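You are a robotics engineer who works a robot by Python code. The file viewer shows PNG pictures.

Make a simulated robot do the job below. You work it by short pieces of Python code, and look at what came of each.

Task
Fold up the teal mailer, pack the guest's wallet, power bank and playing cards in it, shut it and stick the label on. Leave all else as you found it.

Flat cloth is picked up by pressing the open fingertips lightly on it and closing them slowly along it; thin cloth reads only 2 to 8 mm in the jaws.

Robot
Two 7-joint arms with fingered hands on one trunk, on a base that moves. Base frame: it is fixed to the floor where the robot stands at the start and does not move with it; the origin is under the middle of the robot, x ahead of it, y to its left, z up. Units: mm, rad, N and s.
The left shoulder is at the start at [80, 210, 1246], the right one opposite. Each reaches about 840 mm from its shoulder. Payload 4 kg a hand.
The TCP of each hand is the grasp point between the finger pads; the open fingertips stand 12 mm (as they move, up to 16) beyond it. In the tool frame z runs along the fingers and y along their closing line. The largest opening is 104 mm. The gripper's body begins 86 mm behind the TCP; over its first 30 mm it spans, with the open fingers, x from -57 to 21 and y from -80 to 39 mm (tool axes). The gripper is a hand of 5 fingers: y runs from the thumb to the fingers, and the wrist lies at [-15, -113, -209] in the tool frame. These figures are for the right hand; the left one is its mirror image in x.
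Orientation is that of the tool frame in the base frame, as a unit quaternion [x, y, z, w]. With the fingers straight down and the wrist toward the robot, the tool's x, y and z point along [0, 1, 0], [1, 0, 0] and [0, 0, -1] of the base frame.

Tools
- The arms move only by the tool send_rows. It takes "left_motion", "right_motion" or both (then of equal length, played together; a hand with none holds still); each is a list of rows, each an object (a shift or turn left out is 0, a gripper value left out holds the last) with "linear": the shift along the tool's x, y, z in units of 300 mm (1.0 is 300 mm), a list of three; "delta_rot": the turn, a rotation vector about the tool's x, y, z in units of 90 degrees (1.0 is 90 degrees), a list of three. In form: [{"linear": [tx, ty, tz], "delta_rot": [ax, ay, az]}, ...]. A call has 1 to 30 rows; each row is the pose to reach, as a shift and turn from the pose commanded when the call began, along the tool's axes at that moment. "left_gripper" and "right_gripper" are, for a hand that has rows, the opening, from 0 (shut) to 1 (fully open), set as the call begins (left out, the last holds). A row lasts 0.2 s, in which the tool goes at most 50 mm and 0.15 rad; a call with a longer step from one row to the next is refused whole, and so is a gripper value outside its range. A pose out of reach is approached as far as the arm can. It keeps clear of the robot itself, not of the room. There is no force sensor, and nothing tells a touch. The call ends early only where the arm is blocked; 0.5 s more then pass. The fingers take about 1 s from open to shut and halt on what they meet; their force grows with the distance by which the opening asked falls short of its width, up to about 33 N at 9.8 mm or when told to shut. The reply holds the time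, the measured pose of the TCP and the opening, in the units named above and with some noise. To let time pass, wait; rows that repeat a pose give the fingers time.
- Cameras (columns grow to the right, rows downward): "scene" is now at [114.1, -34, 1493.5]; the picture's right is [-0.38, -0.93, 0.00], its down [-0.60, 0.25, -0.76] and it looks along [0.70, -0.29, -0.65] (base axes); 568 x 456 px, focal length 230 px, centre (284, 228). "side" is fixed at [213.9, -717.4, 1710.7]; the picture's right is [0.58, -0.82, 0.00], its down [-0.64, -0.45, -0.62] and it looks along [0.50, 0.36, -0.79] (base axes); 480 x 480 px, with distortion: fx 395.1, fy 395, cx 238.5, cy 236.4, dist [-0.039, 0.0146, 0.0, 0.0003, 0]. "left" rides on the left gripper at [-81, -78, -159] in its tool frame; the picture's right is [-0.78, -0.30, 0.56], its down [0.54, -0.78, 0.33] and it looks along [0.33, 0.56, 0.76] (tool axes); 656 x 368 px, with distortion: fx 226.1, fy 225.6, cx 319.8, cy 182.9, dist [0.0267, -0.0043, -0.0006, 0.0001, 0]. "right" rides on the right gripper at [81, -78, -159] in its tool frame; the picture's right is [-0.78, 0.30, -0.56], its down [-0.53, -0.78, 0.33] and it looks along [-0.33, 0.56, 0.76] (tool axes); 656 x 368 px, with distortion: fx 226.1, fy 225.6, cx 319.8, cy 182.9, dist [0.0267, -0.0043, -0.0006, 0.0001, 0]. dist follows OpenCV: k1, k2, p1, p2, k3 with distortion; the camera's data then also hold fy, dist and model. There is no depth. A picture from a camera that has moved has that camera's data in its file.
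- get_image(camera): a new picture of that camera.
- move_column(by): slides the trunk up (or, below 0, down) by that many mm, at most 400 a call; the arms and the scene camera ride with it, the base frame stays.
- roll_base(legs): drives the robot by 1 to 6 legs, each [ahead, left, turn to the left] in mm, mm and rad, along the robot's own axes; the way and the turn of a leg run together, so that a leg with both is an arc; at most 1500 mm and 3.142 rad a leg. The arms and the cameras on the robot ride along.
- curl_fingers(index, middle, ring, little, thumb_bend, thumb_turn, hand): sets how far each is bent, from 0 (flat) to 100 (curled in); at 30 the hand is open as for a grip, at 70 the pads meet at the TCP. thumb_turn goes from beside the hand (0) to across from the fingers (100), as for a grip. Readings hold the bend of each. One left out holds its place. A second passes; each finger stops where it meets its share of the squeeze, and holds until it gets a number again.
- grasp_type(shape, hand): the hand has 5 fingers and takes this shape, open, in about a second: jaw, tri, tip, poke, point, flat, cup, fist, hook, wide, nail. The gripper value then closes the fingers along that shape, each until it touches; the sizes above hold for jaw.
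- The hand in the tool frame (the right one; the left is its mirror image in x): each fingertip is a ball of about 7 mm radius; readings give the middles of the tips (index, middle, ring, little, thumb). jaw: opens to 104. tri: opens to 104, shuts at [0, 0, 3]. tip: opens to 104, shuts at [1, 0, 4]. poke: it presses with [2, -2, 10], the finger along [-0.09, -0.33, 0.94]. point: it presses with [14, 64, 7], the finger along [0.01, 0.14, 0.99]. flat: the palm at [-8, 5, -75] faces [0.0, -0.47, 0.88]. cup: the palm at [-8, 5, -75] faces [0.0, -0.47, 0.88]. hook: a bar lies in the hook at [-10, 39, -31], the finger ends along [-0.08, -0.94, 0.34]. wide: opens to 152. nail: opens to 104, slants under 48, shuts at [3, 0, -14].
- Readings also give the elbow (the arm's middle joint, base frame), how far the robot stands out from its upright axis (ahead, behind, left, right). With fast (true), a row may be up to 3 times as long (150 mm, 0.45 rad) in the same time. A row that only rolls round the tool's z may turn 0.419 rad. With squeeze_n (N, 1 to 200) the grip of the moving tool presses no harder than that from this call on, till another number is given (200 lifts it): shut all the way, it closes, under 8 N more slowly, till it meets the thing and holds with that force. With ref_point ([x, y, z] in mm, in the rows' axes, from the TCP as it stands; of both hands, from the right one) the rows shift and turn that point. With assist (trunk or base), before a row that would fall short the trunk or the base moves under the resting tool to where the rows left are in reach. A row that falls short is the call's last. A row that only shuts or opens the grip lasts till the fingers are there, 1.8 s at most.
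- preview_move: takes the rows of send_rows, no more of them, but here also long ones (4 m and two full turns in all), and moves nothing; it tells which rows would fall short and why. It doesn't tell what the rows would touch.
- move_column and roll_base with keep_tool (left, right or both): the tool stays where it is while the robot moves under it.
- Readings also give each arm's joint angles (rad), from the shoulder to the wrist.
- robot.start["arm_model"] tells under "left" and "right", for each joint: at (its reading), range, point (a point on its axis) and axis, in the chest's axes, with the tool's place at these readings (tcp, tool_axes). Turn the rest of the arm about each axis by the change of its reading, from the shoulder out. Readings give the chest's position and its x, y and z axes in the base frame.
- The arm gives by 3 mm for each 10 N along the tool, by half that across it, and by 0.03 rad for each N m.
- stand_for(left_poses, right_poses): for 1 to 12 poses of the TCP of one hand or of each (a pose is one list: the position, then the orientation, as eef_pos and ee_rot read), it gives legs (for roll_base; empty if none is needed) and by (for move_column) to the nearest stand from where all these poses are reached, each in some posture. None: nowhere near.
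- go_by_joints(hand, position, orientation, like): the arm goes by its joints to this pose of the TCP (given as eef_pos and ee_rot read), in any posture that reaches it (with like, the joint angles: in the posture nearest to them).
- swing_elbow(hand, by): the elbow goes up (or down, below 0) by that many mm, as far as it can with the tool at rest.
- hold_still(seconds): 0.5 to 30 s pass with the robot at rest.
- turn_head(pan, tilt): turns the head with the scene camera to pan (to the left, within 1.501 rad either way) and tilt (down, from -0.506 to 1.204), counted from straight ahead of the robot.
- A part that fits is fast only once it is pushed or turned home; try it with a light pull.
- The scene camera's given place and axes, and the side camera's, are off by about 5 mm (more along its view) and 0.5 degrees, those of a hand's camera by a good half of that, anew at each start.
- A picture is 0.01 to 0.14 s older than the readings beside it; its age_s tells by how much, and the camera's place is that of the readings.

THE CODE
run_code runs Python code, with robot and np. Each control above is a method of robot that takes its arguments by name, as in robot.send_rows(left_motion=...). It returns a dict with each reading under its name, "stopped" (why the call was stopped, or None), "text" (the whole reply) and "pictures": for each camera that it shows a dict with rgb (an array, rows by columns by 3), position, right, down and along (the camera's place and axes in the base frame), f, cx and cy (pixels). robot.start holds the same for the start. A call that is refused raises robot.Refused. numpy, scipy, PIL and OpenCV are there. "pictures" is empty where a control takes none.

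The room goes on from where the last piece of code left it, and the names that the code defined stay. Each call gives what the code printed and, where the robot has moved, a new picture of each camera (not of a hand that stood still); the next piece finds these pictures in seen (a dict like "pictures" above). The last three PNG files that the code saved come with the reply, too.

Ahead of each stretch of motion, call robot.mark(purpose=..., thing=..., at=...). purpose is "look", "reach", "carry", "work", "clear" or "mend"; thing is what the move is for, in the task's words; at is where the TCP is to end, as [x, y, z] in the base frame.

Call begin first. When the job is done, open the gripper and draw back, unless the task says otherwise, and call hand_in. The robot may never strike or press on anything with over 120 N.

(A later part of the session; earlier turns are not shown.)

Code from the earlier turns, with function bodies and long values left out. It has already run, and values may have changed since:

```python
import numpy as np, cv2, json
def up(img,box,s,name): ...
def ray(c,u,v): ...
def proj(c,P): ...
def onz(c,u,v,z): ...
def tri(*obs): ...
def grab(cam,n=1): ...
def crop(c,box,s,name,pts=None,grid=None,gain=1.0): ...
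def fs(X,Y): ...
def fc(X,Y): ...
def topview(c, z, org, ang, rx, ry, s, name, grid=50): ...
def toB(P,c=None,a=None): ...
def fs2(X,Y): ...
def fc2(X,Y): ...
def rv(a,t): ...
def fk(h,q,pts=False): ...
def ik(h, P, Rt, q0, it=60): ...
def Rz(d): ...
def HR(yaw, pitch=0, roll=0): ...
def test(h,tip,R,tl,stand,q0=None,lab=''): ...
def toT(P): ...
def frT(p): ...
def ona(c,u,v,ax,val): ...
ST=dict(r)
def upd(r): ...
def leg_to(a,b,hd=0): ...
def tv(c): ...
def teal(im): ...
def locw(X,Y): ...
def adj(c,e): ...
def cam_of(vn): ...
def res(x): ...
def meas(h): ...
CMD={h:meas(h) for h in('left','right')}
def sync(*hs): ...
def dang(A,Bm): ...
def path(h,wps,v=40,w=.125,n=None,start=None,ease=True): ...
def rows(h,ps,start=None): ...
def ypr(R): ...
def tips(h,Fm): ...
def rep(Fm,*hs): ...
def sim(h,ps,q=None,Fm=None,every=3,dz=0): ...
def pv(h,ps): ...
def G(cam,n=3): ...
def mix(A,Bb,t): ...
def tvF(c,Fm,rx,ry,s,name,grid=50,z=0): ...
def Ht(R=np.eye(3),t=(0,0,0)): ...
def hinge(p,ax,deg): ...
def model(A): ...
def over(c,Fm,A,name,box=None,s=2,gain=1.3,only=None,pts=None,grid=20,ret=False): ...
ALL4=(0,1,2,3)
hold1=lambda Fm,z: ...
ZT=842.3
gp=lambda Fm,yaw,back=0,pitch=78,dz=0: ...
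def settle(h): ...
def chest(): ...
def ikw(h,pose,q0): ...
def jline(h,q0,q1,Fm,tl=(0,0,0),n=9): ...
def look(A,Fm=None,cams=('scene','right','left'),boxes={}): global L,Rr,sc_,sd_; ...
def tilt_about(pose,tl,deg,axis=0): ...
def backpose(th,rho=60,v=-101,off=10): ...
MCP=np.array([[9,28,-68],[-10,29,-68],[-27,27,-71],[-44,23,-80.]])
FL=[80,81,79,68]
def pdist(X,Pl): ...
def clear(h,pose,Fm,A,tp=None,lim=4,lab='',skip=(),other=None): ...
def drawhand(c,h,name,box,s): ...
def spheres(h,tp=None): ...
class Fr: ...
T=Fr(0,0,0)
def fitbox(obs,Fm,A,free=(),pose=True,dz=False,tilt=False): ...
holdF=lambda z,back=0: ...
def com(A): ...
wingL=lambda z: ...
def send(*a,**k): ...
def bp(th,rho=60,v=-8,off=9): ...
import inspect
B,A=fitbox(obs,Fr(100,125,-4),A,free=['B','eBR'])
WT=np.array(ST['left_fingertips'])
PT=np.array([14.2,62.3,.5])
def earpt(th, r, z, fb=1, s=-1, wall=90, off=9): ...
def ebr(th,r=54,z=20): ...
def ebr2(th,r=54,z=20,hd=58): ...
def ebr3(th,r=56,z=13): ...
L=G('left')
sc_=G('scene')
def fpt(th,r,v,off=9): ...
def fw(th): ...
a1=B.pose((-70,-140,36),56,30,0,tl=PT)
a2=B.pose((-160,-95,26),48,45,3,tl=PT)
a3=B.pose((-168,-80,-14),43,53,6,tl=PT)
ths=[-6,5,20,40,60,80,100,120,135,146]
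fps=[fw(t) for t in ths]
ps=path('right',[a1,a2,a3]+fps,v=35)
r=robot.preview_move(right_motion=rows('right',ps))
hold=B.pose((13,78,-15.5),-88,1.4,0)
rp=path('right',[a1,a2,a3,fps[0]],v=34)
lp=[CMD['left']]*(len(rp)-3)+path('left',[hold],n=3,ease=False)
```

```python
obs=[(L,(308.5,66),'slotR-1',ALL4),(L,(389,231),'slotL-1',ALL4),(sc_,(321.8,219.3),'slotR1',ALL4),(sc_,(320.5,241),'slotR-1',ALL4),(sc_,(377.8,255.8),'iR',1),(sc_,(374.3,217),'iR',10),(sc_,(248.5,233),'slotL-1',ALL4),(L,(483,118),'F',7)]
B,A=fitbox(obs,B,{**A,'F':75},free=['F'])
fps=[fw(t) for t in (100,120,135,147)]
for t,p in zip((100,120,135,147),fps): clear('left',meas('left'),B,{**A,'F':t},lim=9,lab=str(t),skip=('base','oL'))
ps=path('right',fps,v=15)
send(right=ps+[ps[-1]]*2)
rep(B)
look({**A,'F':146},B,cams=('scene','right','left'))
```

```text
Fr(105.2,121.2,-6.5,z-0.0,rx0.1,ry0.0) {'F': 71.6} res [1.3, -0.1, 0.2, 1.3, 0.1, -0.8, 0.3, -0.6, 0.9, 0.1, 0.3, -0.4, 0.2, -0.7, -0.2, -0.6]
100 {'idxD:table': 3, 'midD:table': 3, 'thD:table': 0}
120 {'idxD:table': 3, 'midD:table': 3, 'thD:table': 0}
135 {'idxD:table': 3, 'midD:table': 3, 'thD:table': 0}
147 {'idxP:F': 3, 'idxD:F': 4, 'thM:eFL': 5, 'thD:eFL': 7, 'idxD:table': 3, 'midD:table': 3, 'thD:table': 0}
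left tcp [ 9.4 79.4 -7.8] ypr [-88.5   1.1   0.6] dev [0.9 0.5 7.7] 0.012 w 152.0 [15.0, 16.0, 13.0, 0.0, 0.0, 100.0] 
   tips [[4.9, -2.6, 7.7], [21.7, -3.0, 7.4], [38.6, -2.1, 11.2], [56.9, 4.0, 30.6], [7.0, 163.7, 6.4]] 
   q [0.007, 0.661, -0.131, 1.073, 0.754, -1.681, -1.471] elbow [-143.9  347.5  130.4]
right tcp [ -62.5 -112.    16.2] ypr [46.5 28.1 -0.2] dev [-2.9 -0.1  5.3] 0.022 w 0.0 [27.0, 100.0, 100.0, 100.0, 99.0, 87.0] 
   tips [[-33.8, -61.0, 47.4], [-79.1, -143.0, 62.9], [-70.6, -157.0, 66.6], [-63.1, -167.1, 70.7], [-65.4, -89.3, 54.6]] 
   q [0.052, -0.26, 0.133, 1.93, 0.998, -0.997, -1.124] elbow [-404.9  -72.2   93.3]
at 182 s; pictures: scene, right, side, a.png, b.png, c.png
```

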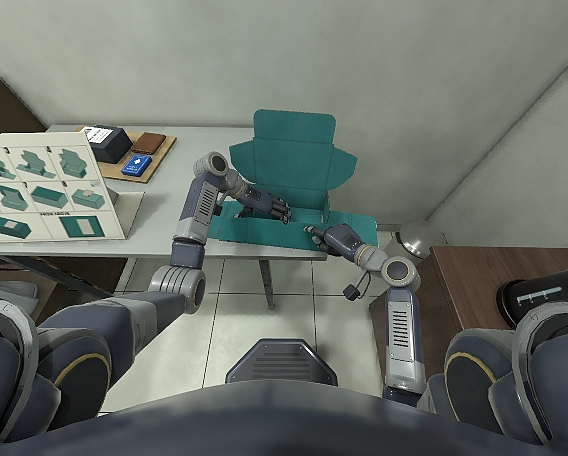

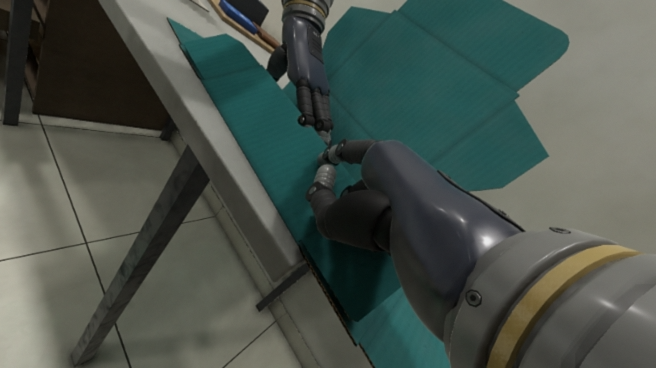

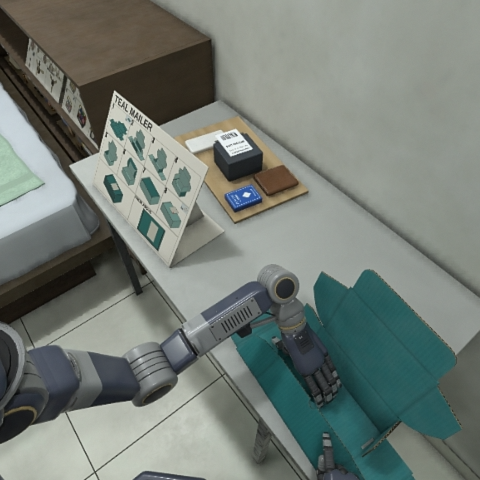

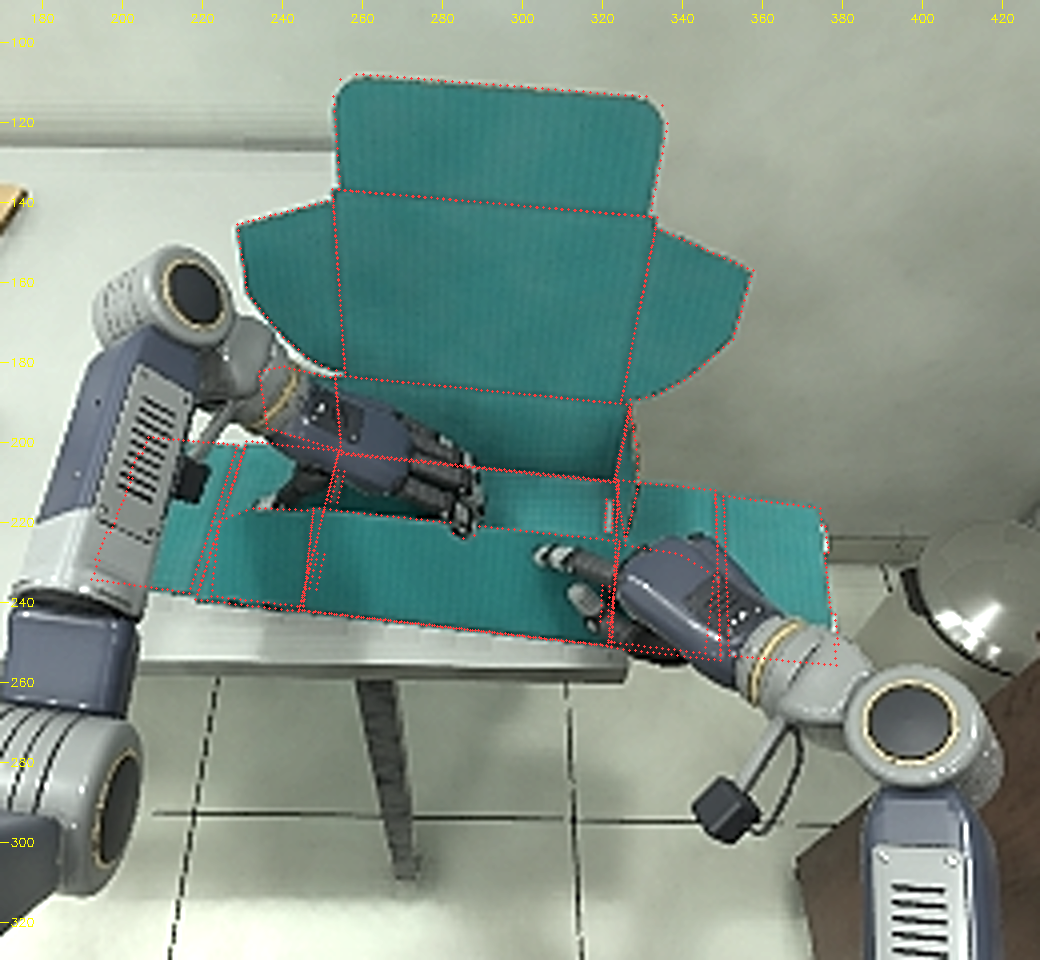

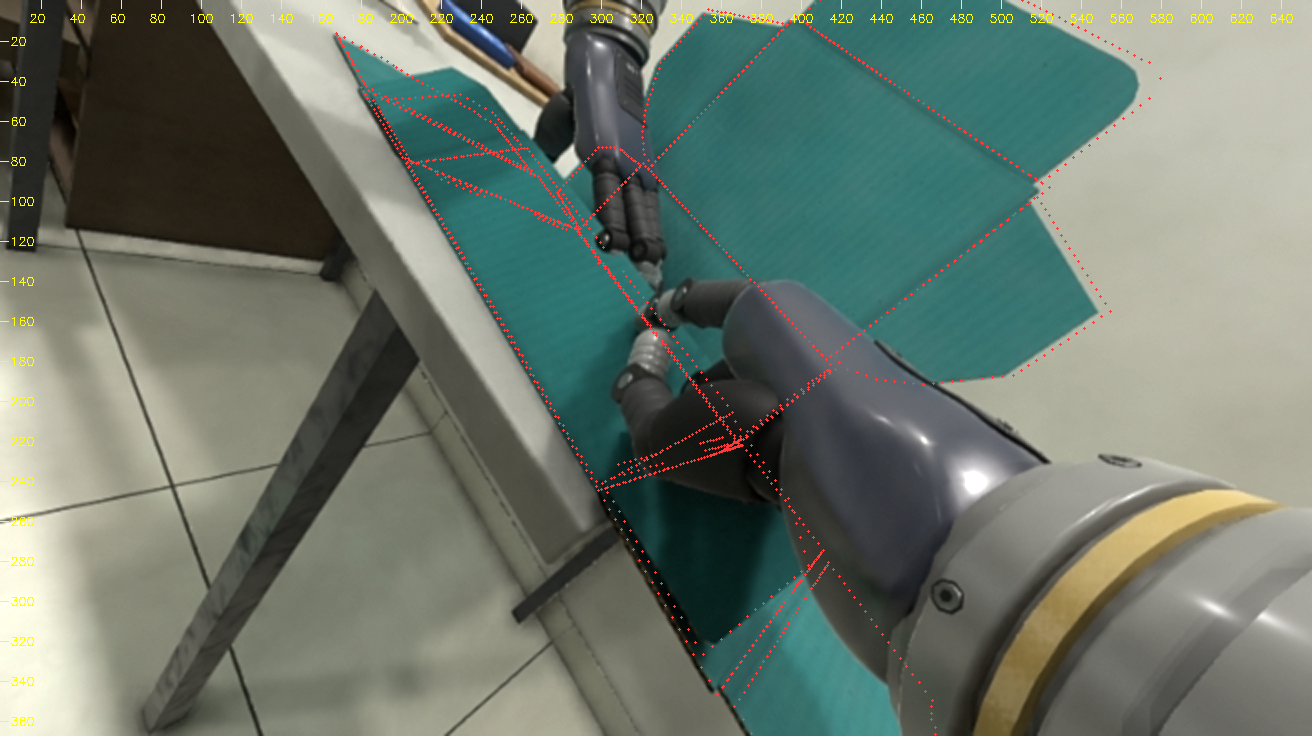

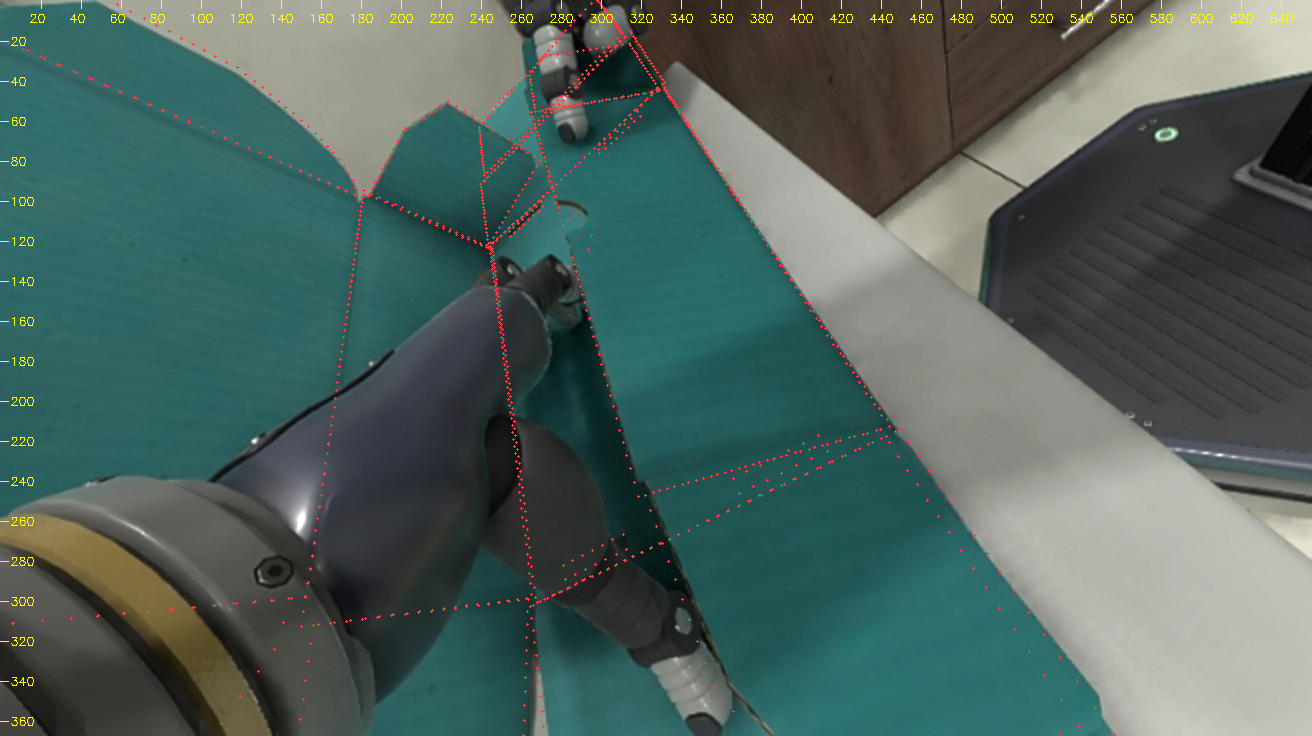

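```python
upd(robot.hold_still(seconds=3))
pe=B.pose((-116,-160,24),50,28,0,tl=PT)
pb=[fw(t) for t in(130,110,90)]+[B.pose((-110,-75,50),46,38,0,tl=PT)]
ps=path('right',pb,v=18)
ps+=path('right',[pe],v=30,start=pb[-1])
for i,p in enumerate(ps[-6:]): clear('right',p,B,{**A,'F':75,'eFR':-8},lim=7,lab='a%d'%i)
robot.mark(purpose='reach',thing='teal mailer',at=pe[0].tolist())
send(right=ps)
rep(B,'right')
look({**A,'F':82},B,cams=('scene','right','left'))
```

```text
a0 {}
a1 {}
a2 {}
a3 {}
a4 {}
a5 {}
right tcp [-142.2 -213.3   -4.5] ypr [50.2 28.1  0.1] dev [-1.5 -1.8  0.3] 0.004 w 95.8 [29.0, 100.0, 100.0, 100.0, 99.0, 87.0] 
   tips [[-116.5, -161.9, 25.3], [-156.5, -245.4, 42.2], [-147.1, -258.8, 45.8], [-138.9, -268.4, 49.8], [-146.4, -190.9, 34.0]] 
   q [0.024, -0.44, 0.583, 1.913, 1.365, -1.332, -1.492] elbow [-450.8  -65.9  115.7]
at 188 s; pictures: scene, right, side, a.png, b.png, c.png
```

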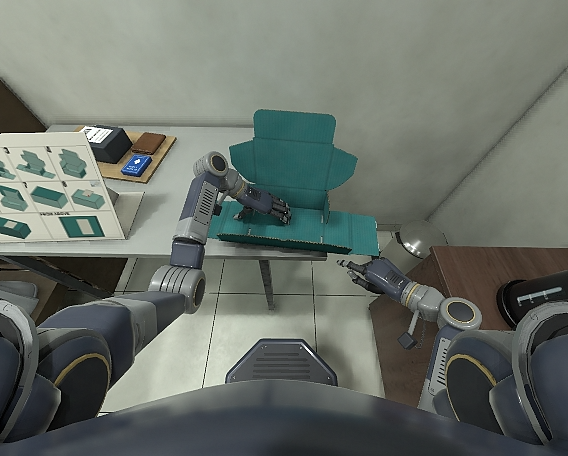

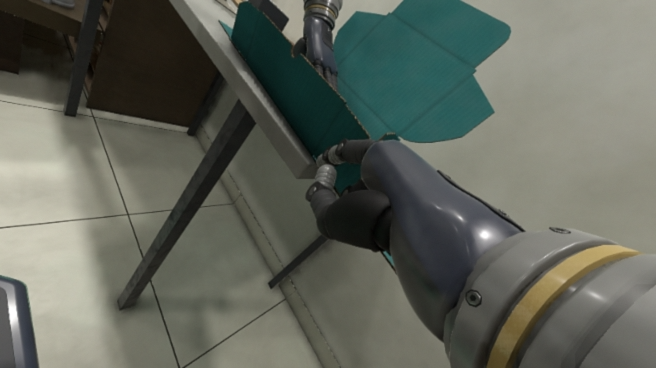

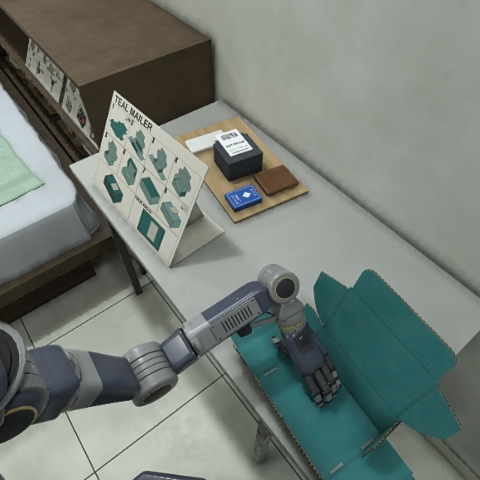

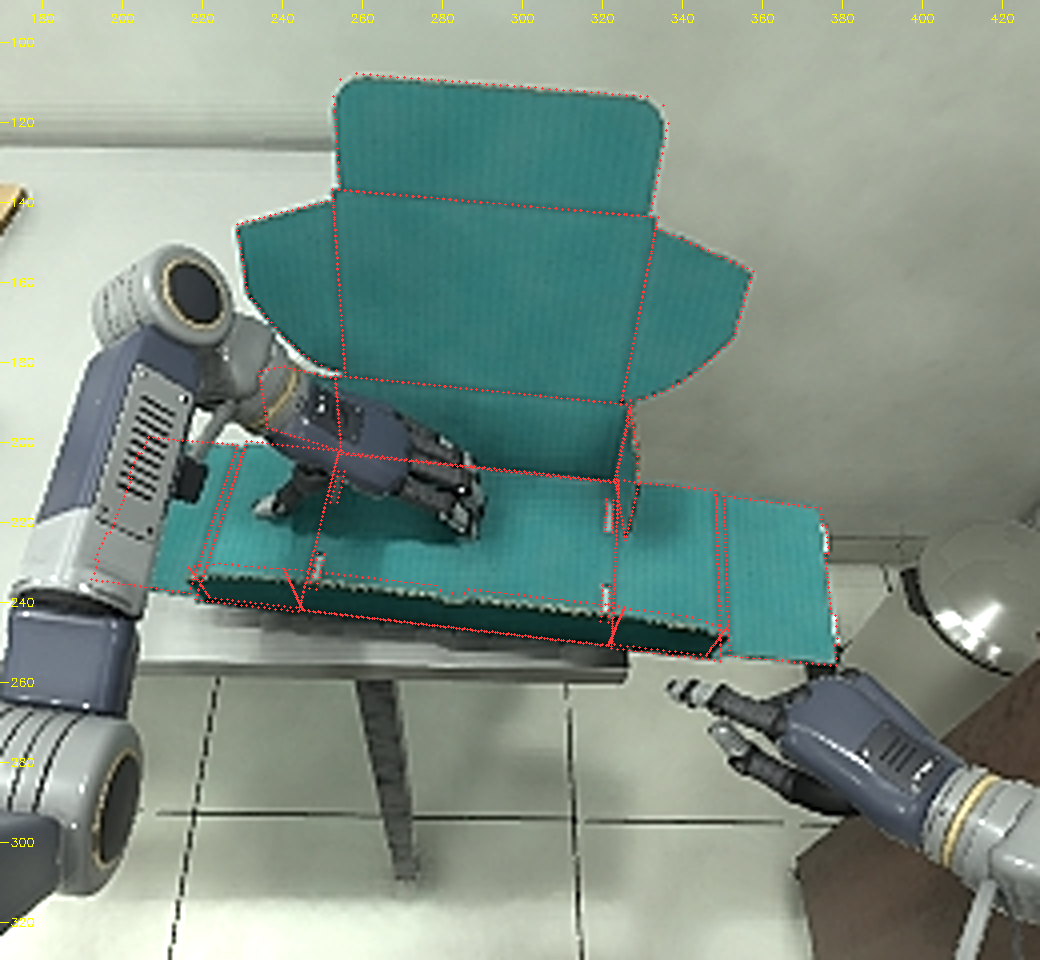

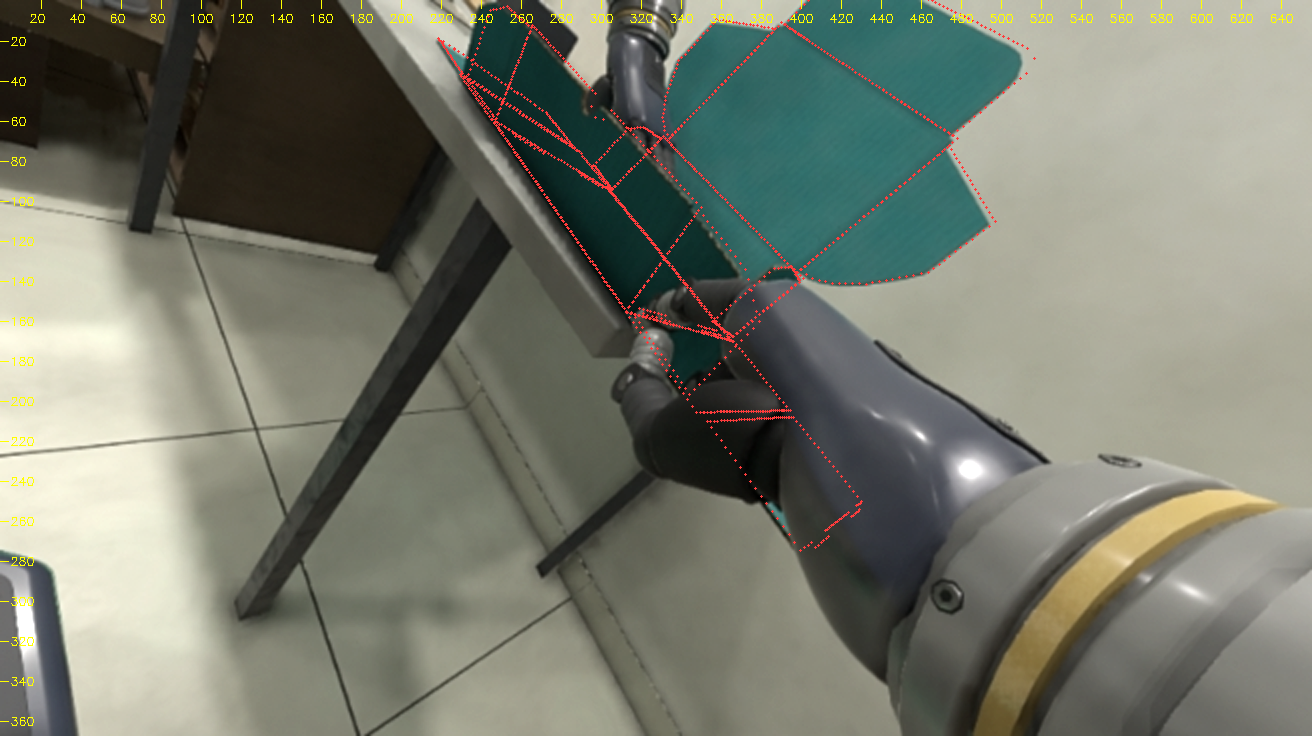

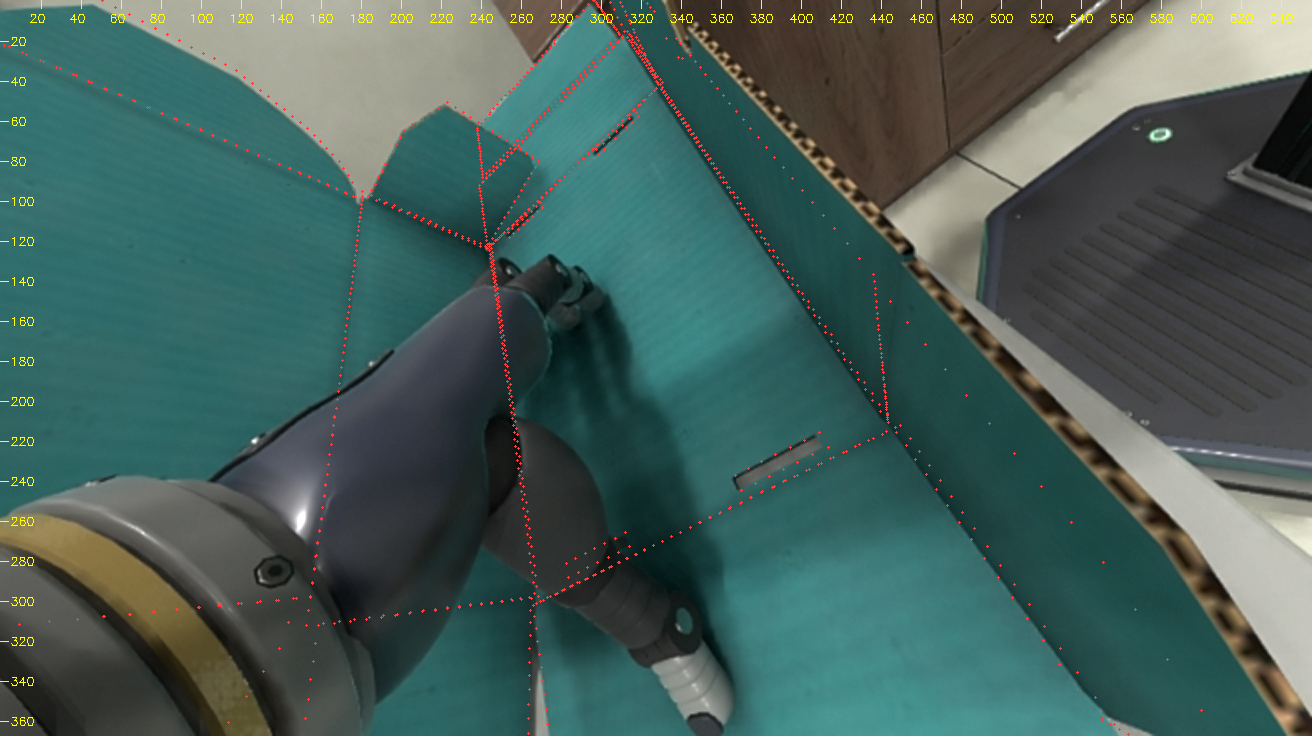

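```python
A.update(F=77,eFR=-3,eFL=-4)
def efr(th,r=56,z=13):
    return B.pose(earpt(th,r,z,fb=-1,wall=80),np.interp(th,[-20,50,100,165],[50,58,74,84]),np.interp(th,[0,100,165],[24,22,15]),np.interp(th,[0,80,150],[0,-4,-10]),tl=PT)
ths=[-15,5,25,45,65,85,105,125,145,165]
eps=[efr(t) for t in ths]
ps=path('right',eps,v=17)
sim('right',ps,every=3)
for t,p in zip(ths,eps): clear('right',p,B,{**A,'F':80,'eFR':max(t,-3)},lim=9,lab=str(t),other=(CMD['left'],WT))
r=robot.preview_move(right_motion=rows('right',ps));print(r['text'])
```

```text
0 err 0 0.00 [-0.0, -0.39, 0.6, 1.89, 1.3, -1.34, -1.46] el [-439.  -69.  111.] wr [-182. -223.  128.]
3 err 0 0.00 [-0.08, -0.12, 0.72, 1.76, 1.13, -1.52, -1.45] el [-363.  -70.   86.] wr [-121. -241.  135.]
6 err 0 0.00 [-0.11, 0.11, 0.72, 1.61, 0.97, -1.65, -1.54] el [-293.  -63.   83.] wr [ -53. -235.  140.]
9 err 0 0.00 [-0.15, 0.24, 0.64, 1.53, 0.87, -1.71, -1.63] el [-257.  -58.   87.] wr [   0. -199.  152.]
12 err 0 0.00 [-0.24, 0.18, 0.57, 1.65, 0.83, -1.69, -1.59] el [-276.  -59.   84.] wr [  -5. -155.  172.]
-15 {}
5 {'idxP:eFR': 5, 'idxD:eFR': 0, 'idxD:oR': 6}
25 {'idxD:eFR': 0, 'idxD:oR': 5}
45 {'idxD:eFR': 1, 'idxD:oR': 5}
65 {'idxD:eFR': 1, 'idxD:oR': 5}
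85 {'idxD:eFR': 1, 'idxD:oR': 5}
105 {'idxD:base': 5, 'idxD:eFR': 1, 'idxD:oR': 8}
125 {'idxD:base': 5, 'idxD:eFR': 1}
145 {'idxD:base': 5, 'idxP:eFR': 9, 'idxD:eFR': 1}
165 {'idxD:base': 5, 'thD:F': 4, 'idxP:eFR': 4, 'idxD:eFR': 2, 'thD:eFR': 3}
every row is in reach
right fingertips at the last pose, as now bent (base frame): [[422.0, -758.0, 856.0], [398.0, -838.0, 897.0], [408.0, -849.0, 904.0], [417.0, -855.0, 910.0], [398.0, -788.0, 873.0]]
at 188 s; pictures: scene, side
```

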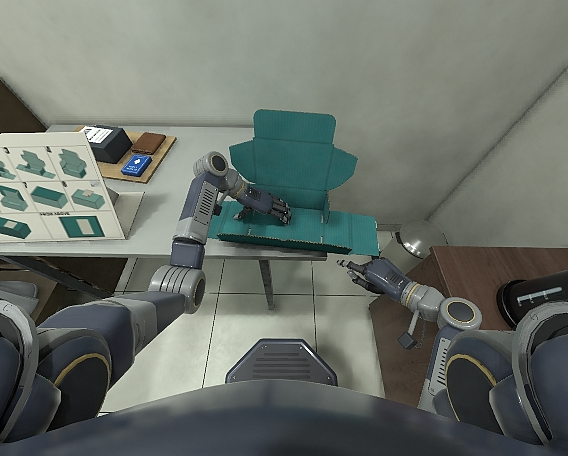

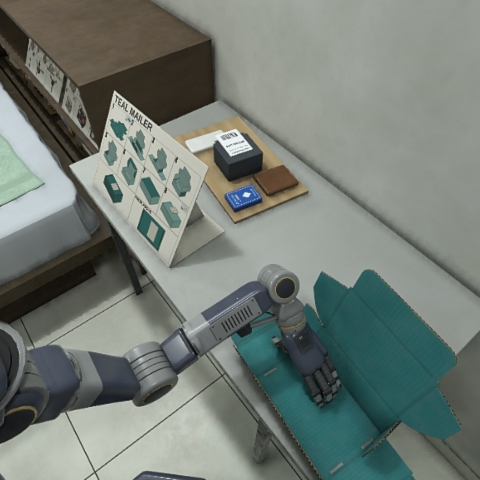

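```python
def efr(th,r=56,wall=78):
    z=max(13,9+r*np.sin(np.radians(th))*np.sin(np.radians(90-wall)))
    return B.pose(earpt(th,r,z,fb=-1,wall=wall+2),np.interp(th,[-20,50,100,165],[50,58,75,87]),np.interp(th,[0,100,165],[24,22,15]),np.interp(th,[0,80,150],[0,-4,-8]),tl=PT)
ths=[-15,5,25,45,65,85,105,125,145,164]
eps=[efr(t) for t in ths]
for t,p in zip(ths[-4:],eps[-4:]): clear('right',p,B,{**A,'F':80,'eFR':max(t,-3)},lim=9,lab=str(t),other=(CMD['left'],WT))
ps=path('right',eps,v=17)
robot.mark(purpose='work',thing='teal mailer',at=ps[-1][0].tolist())
send(right=ps+[ps[-1]]*2)
rep(B,'right')
look({**A,'eFR':162},B,cams=('scene','right','left'),boxes={'scene':((270,170,390,280),8),'right':((200,60,480,300),4),'left':((200,0,420,160),5)})
```

```text
105 {'idxD:eFR': 1}
125 {'idxD:eFR': 1}
145 {'idxD:base': 8, 'idxD:eFR': 1}
164 {'idxD:base': 5, 'thD:F': 8, 'idxP:eFR': 7, 'idxD:eFR': 2, 'thD:eFR': 6}
right tcp [ -41.7 -125.    -1.7] ypr [87.1 15.  -8.2] dev [ 0.1 -0.3 -1. ] 0.006 w 0.2 [28.0, 100.0, 100.0, 100.0, 99.0, 87.0] 
   tips [[-55.4, -62.4, 12.5], [-41.0, -147.5, 52.3], [-26.2, -151.7, 58.9], [-14.7, -153.5, 65.1], [-62.8, -101.1, 29.7]] 
   q [-0.194, 0.236, 0.534, 1.597, 0.815, -1.765, -1.611] elbow [-259.4  -58.7   87.9]
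at 191 s; pictures: scene, right, side, a.png, b.png, c.png
```

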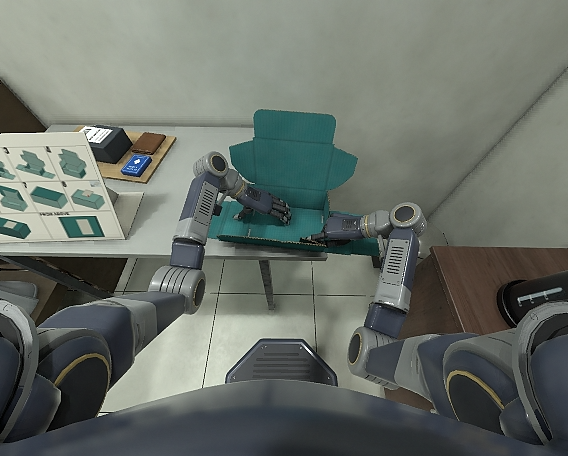

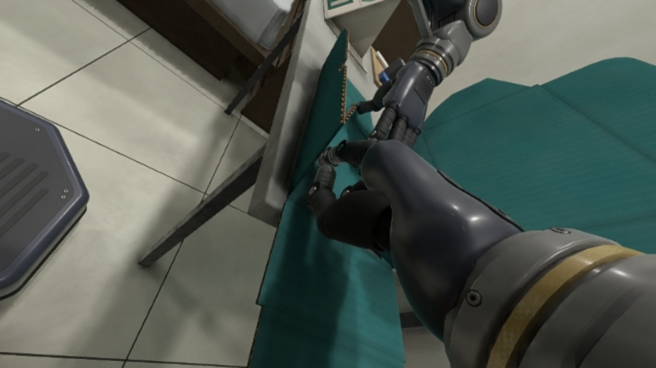

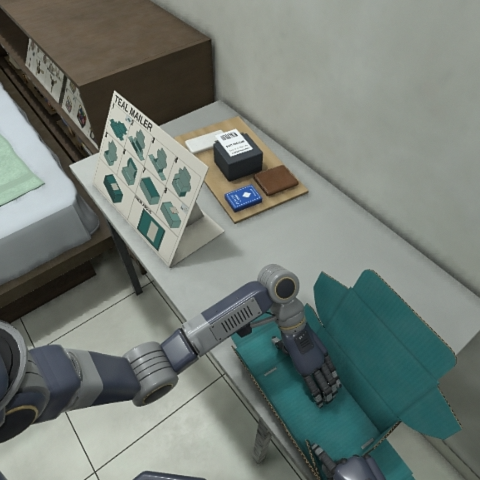

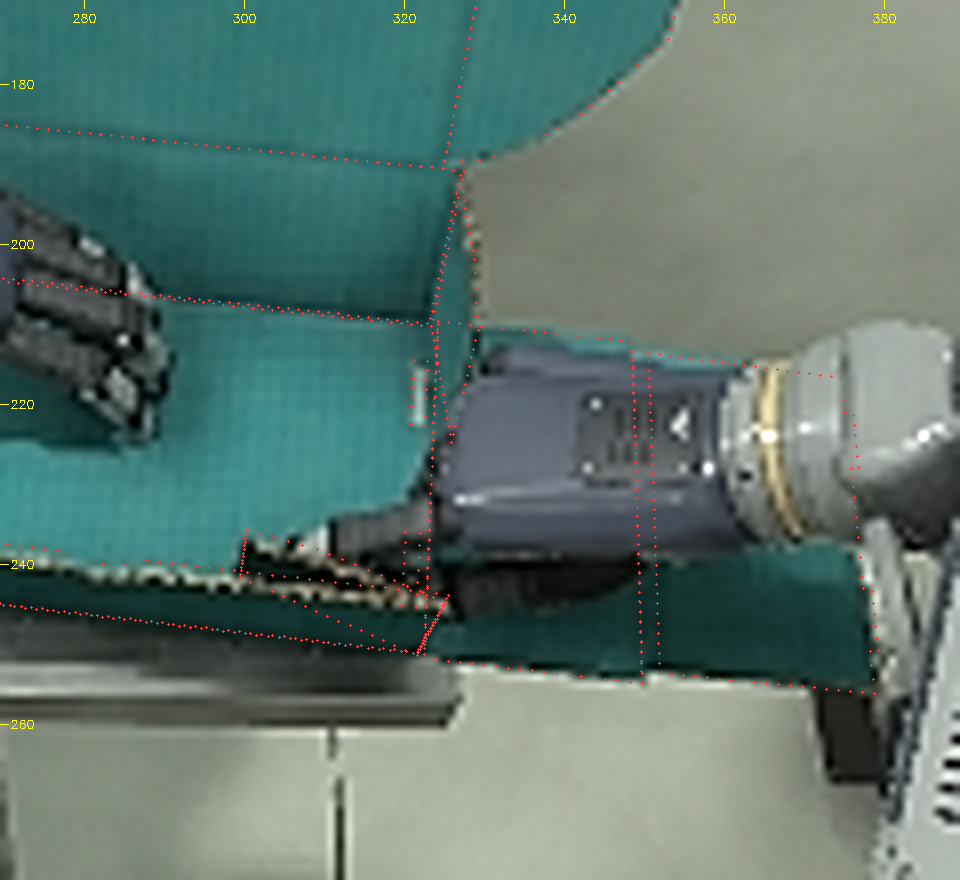

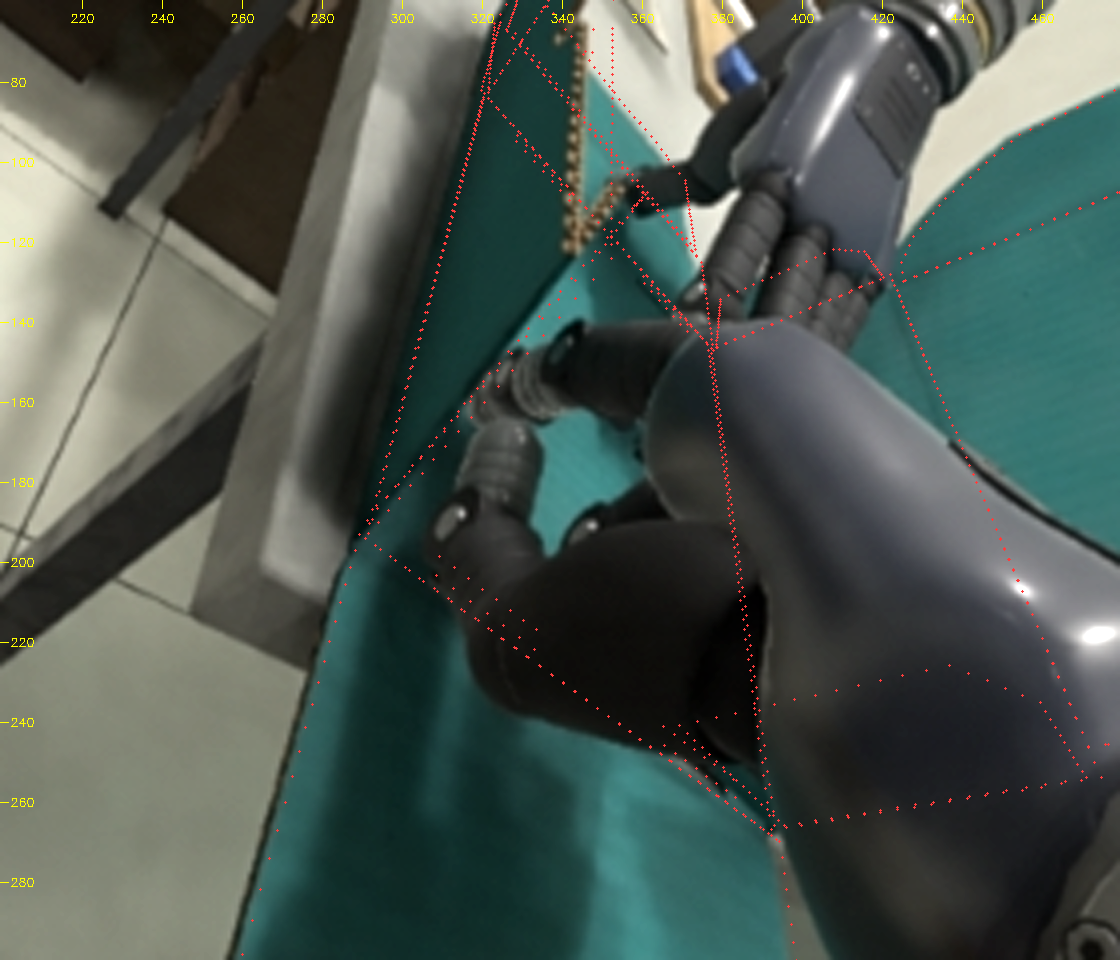

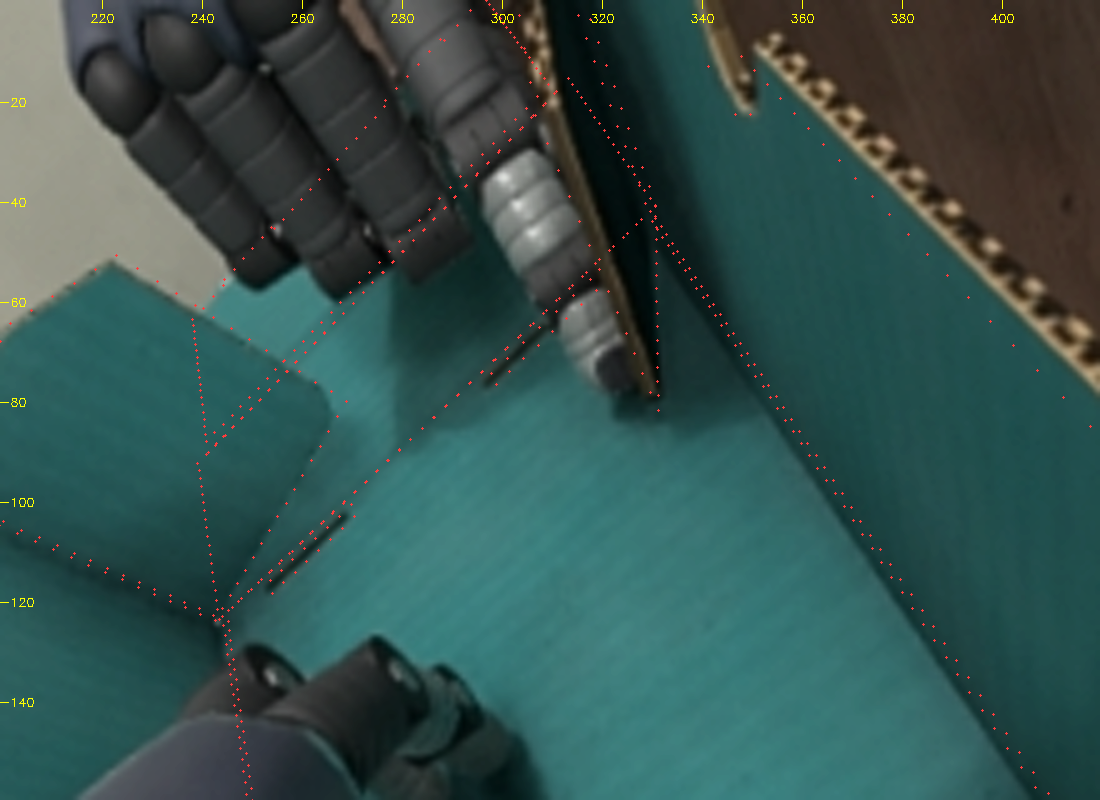

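```python
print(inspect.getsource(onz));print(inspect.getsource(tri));print(MCP,FL)
crop(sc_,(400,220,520,360),'a.png',6) if False else over(sc_,B,None,'a.png',box=(400,220,540,360),s=6)
for uv in[(431,247),(462,325),(540,248)]: print(T.l(onz(sc_,uv,ZT-46)))
WR=WT*[-1,1,1];WMR=WR[1]
def wpt(th,r,u,off,s=-1):
    t=np.radians(th);return np.array([u,s*(117.5+r*np.cos(t)+off*np.sin(t)),-1.5+r*np.sin(t)-off*np.cos(t)])
def sideb(h,pose,tp):
    C,Rd,nm=spheres(h,tp);X=T.l(pose[0]+C@pose[1].T)
    d=np.linalg.norm(np.c_[np.maximum(X[:,0]-57,0),np.maximum(X[:,1]+340,0),np.maximum(X[:,2]+46,0)],axis=1)-Rd;j=d.argmin();return nm[j],round(d[j])
for hd in(70,78):
  for pit in(28,33):
    p=B.pose((-8,-296,-14),hd,pit,0,tl=WMR);print(hd,pit,sideb('right',p,WR),ikw('right',p,ST['right_joint angles'])[:2]);clear('right',p,B,A,tp=WR,lim=9)
```

```text
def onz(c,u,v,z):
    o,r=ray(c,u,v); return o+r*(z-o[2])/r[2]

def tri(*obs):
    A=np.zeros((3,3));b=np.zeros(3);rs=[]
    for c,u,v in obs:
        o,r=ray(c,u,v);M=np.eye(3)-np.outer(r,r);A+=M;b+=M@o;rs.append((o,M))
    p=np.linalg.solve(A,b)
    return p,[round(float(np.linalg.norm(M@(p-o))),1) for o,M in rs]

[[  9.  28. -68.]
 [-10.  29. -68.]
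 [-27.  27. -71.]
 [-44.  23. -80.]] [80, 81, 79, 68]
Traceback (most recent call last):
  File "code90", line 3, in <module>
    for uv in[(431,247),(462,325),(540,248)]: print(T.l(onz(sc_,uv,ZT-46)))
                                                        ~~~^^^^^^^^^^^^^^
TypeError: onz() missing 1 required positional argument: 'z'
at 191 s; pictures: a.png
```

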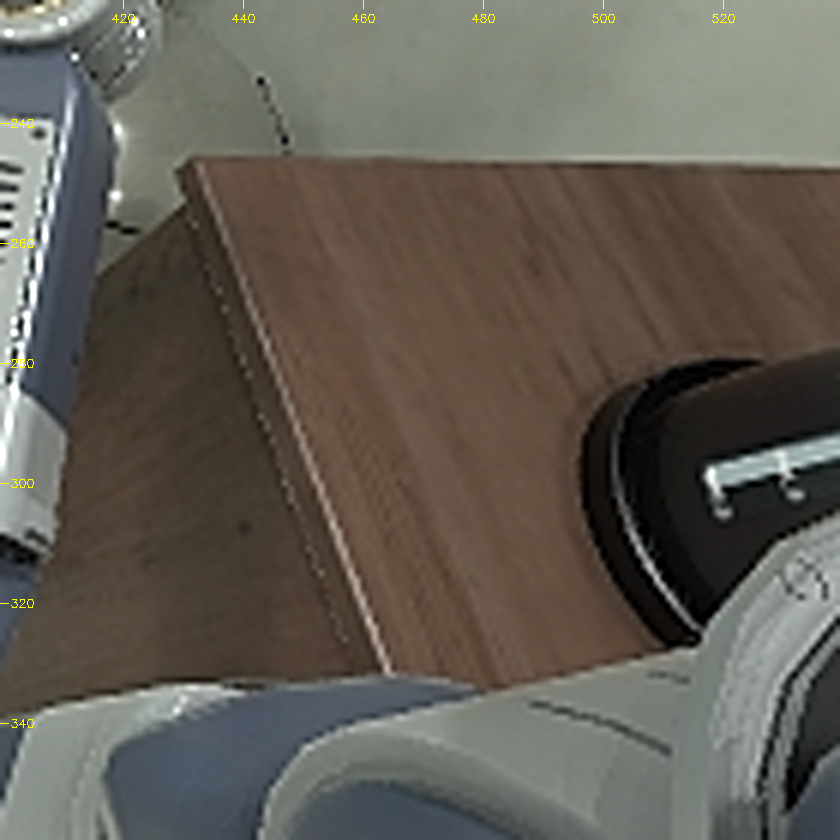

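```python
for uv in[(432,245.7),(464,330),(540,247.5),(496.5,297)]: print(T.l(onz(sc_,*uv,ZT-46)))
WR=WT*[-1,1,1];WMR=WR[1]
def wpt(th,r,u,off,s=-1):
    t=np.radians(th);return np.array([u,s*(117.5+r*np.cos(t)+off*np.sin(t)),-1.5+r*np.sin(t)-off*np.cos(t)])
def sideb(h,pose,tp):
    C,Rd,nm=spheres(h,tp);X=T.l(pose[0]+C@pose[1].T)
    d=np.linalg.norm(np.c_[np.maximum(X[:,0]-57,0),np.maximum(X[:,1]+340,0),np.maximum(X[:,2]+46,0)],axis=1)-Rd;j=d.argmin();return nm[j],round(d[j])
for hd in(70,78,86):
  for pit in(28,33):
    p=B.pose((0,-296,-14),hd,pit,0,tl=WMR);q=ikw('right',p,ST['right_joint angles']);print(hd,pit,sideb('right',p,WR),np.round(q[0],2),round(q[1]),T.l(p[0]+p[1]@np.array([-15,-113,-209.])).round());clear('right',p,B,A,tp=WR,lim=9)
```

```text
[  64.8 -350.4  -46. ]
[-186.7 -351.1  -46. ]
[  63.6 -697.6  -46. ]
[ -98.2 -479.5  -46. ]
70 28 ('thM', 30) [ 0.7  0.5  0.5  0.8  0.7 -2.  -2. ] 0 [ -43. -411.   67.]
 {'idxD:iR': 7}
70 33 ('flange', 28) [ 0.7  0.6  0.5  0.7  0.7 -2.  -2.1] 0 [ -46. -416.   43.]
 {'idxD:iR': 8}
78 28 ('thM', 20) [ 0.8  0.7  0.2  0.7  0.8 -1.9 -2.1] 0 [  -9. -424.   67.]
 {'idxD:iR': 9}
78 33 ('thM', 23) [ 0.8  0.7  0.3  0.5  0.8 -1.9 -2.2] 0 [ -11. -430.   43.]
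 {'idxD:iR': 9}
86 28 ('thM', 13) [ 0.8  0.8 -0.   0.4  0.9 -1.9 -2.2] 0 [  27. -433.   67.]
 {}
86 33 ('thM', 16) [ 0.8  0.9 -0.1  0.1  1.  -1.9 -2.4] 0 [  26. -439.   43.]
 {}
at 191 s; pictures: none, as the robot has not moved
```

```python
pb=[efr(t,wall=75) for t in(145,122,100)]+[B.pose((-24,-145,26),72,23,-3,tl=PT)]
po=B.pose((0,-292,38),74,28,0,tl=WMR)
ps=path('right',pb,v=17,ease=False)
ps+=path('right',[po],v=36,start=pb[-1])
for i,p in enumerate(ps[-7:]): clear('right',p,B,{**A,'F':74,'eFR':85},lim=6,lab='a%d'%i)
r=robot.preview_move(right_motion=rows('right',ps+path('right',[B.pose((0,-297,-16),74,29,0,tl=WMR),B.pose((0,-266,-26),75,29,0,tl=WMR)],start=po)));print(r['text'])
if 'every row' in r['text']:
    robot.mark(purpose='reach',thing='teal mailer',at=po[0].tolist())
    send(right=ps)
    upd(robot.grasp_type(shape='wide',hand='right'))
    rep(B,'right')
    look({**A,'F':74,'eFR':87},B,cams=('scene','right','left'),boxes={'scene':((270,170,390,280),8),'left':((200,0,420,160),5)})
```

```text
a0 {}
a1 {}
a2 {}
a3 {}
a4 {}
a5 {}
a6 {}
every row is in reach
right fingertips at the last pose, as now bent (base frame): [[370.0, -959.0, 796.0], [334.0, -1045.0, 811.0], [343.0, -1058.0, 815.0], [351.0, -1067.0, 819.0], [341.0, -990.0, 804.0]]
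right tcp [ -30.1 -354.8  -12.1] ypr [74.1 28.  -0.3] dev [-1.  -2.3  0. ] 0.005 w 126.5 [14.0, 21.0, 21.0, 18.0, 0.0, 81.0] 
   tips [[-18.0, -289.9, 38.8], [-3.3, -298.7, 32.5], [13.8, -305.5, 32.1], [25.7, -323.9, 42.6], [-53.8, -428.3, -39.8]] 
   q [0.817, 0.548, 0.127, 0.979, 0.991, -2.014, -1.859] elbow [-211.5 -178.   114.4]
at 196 s; pictures: scene, right, side, a.png, b.png, c.png
```

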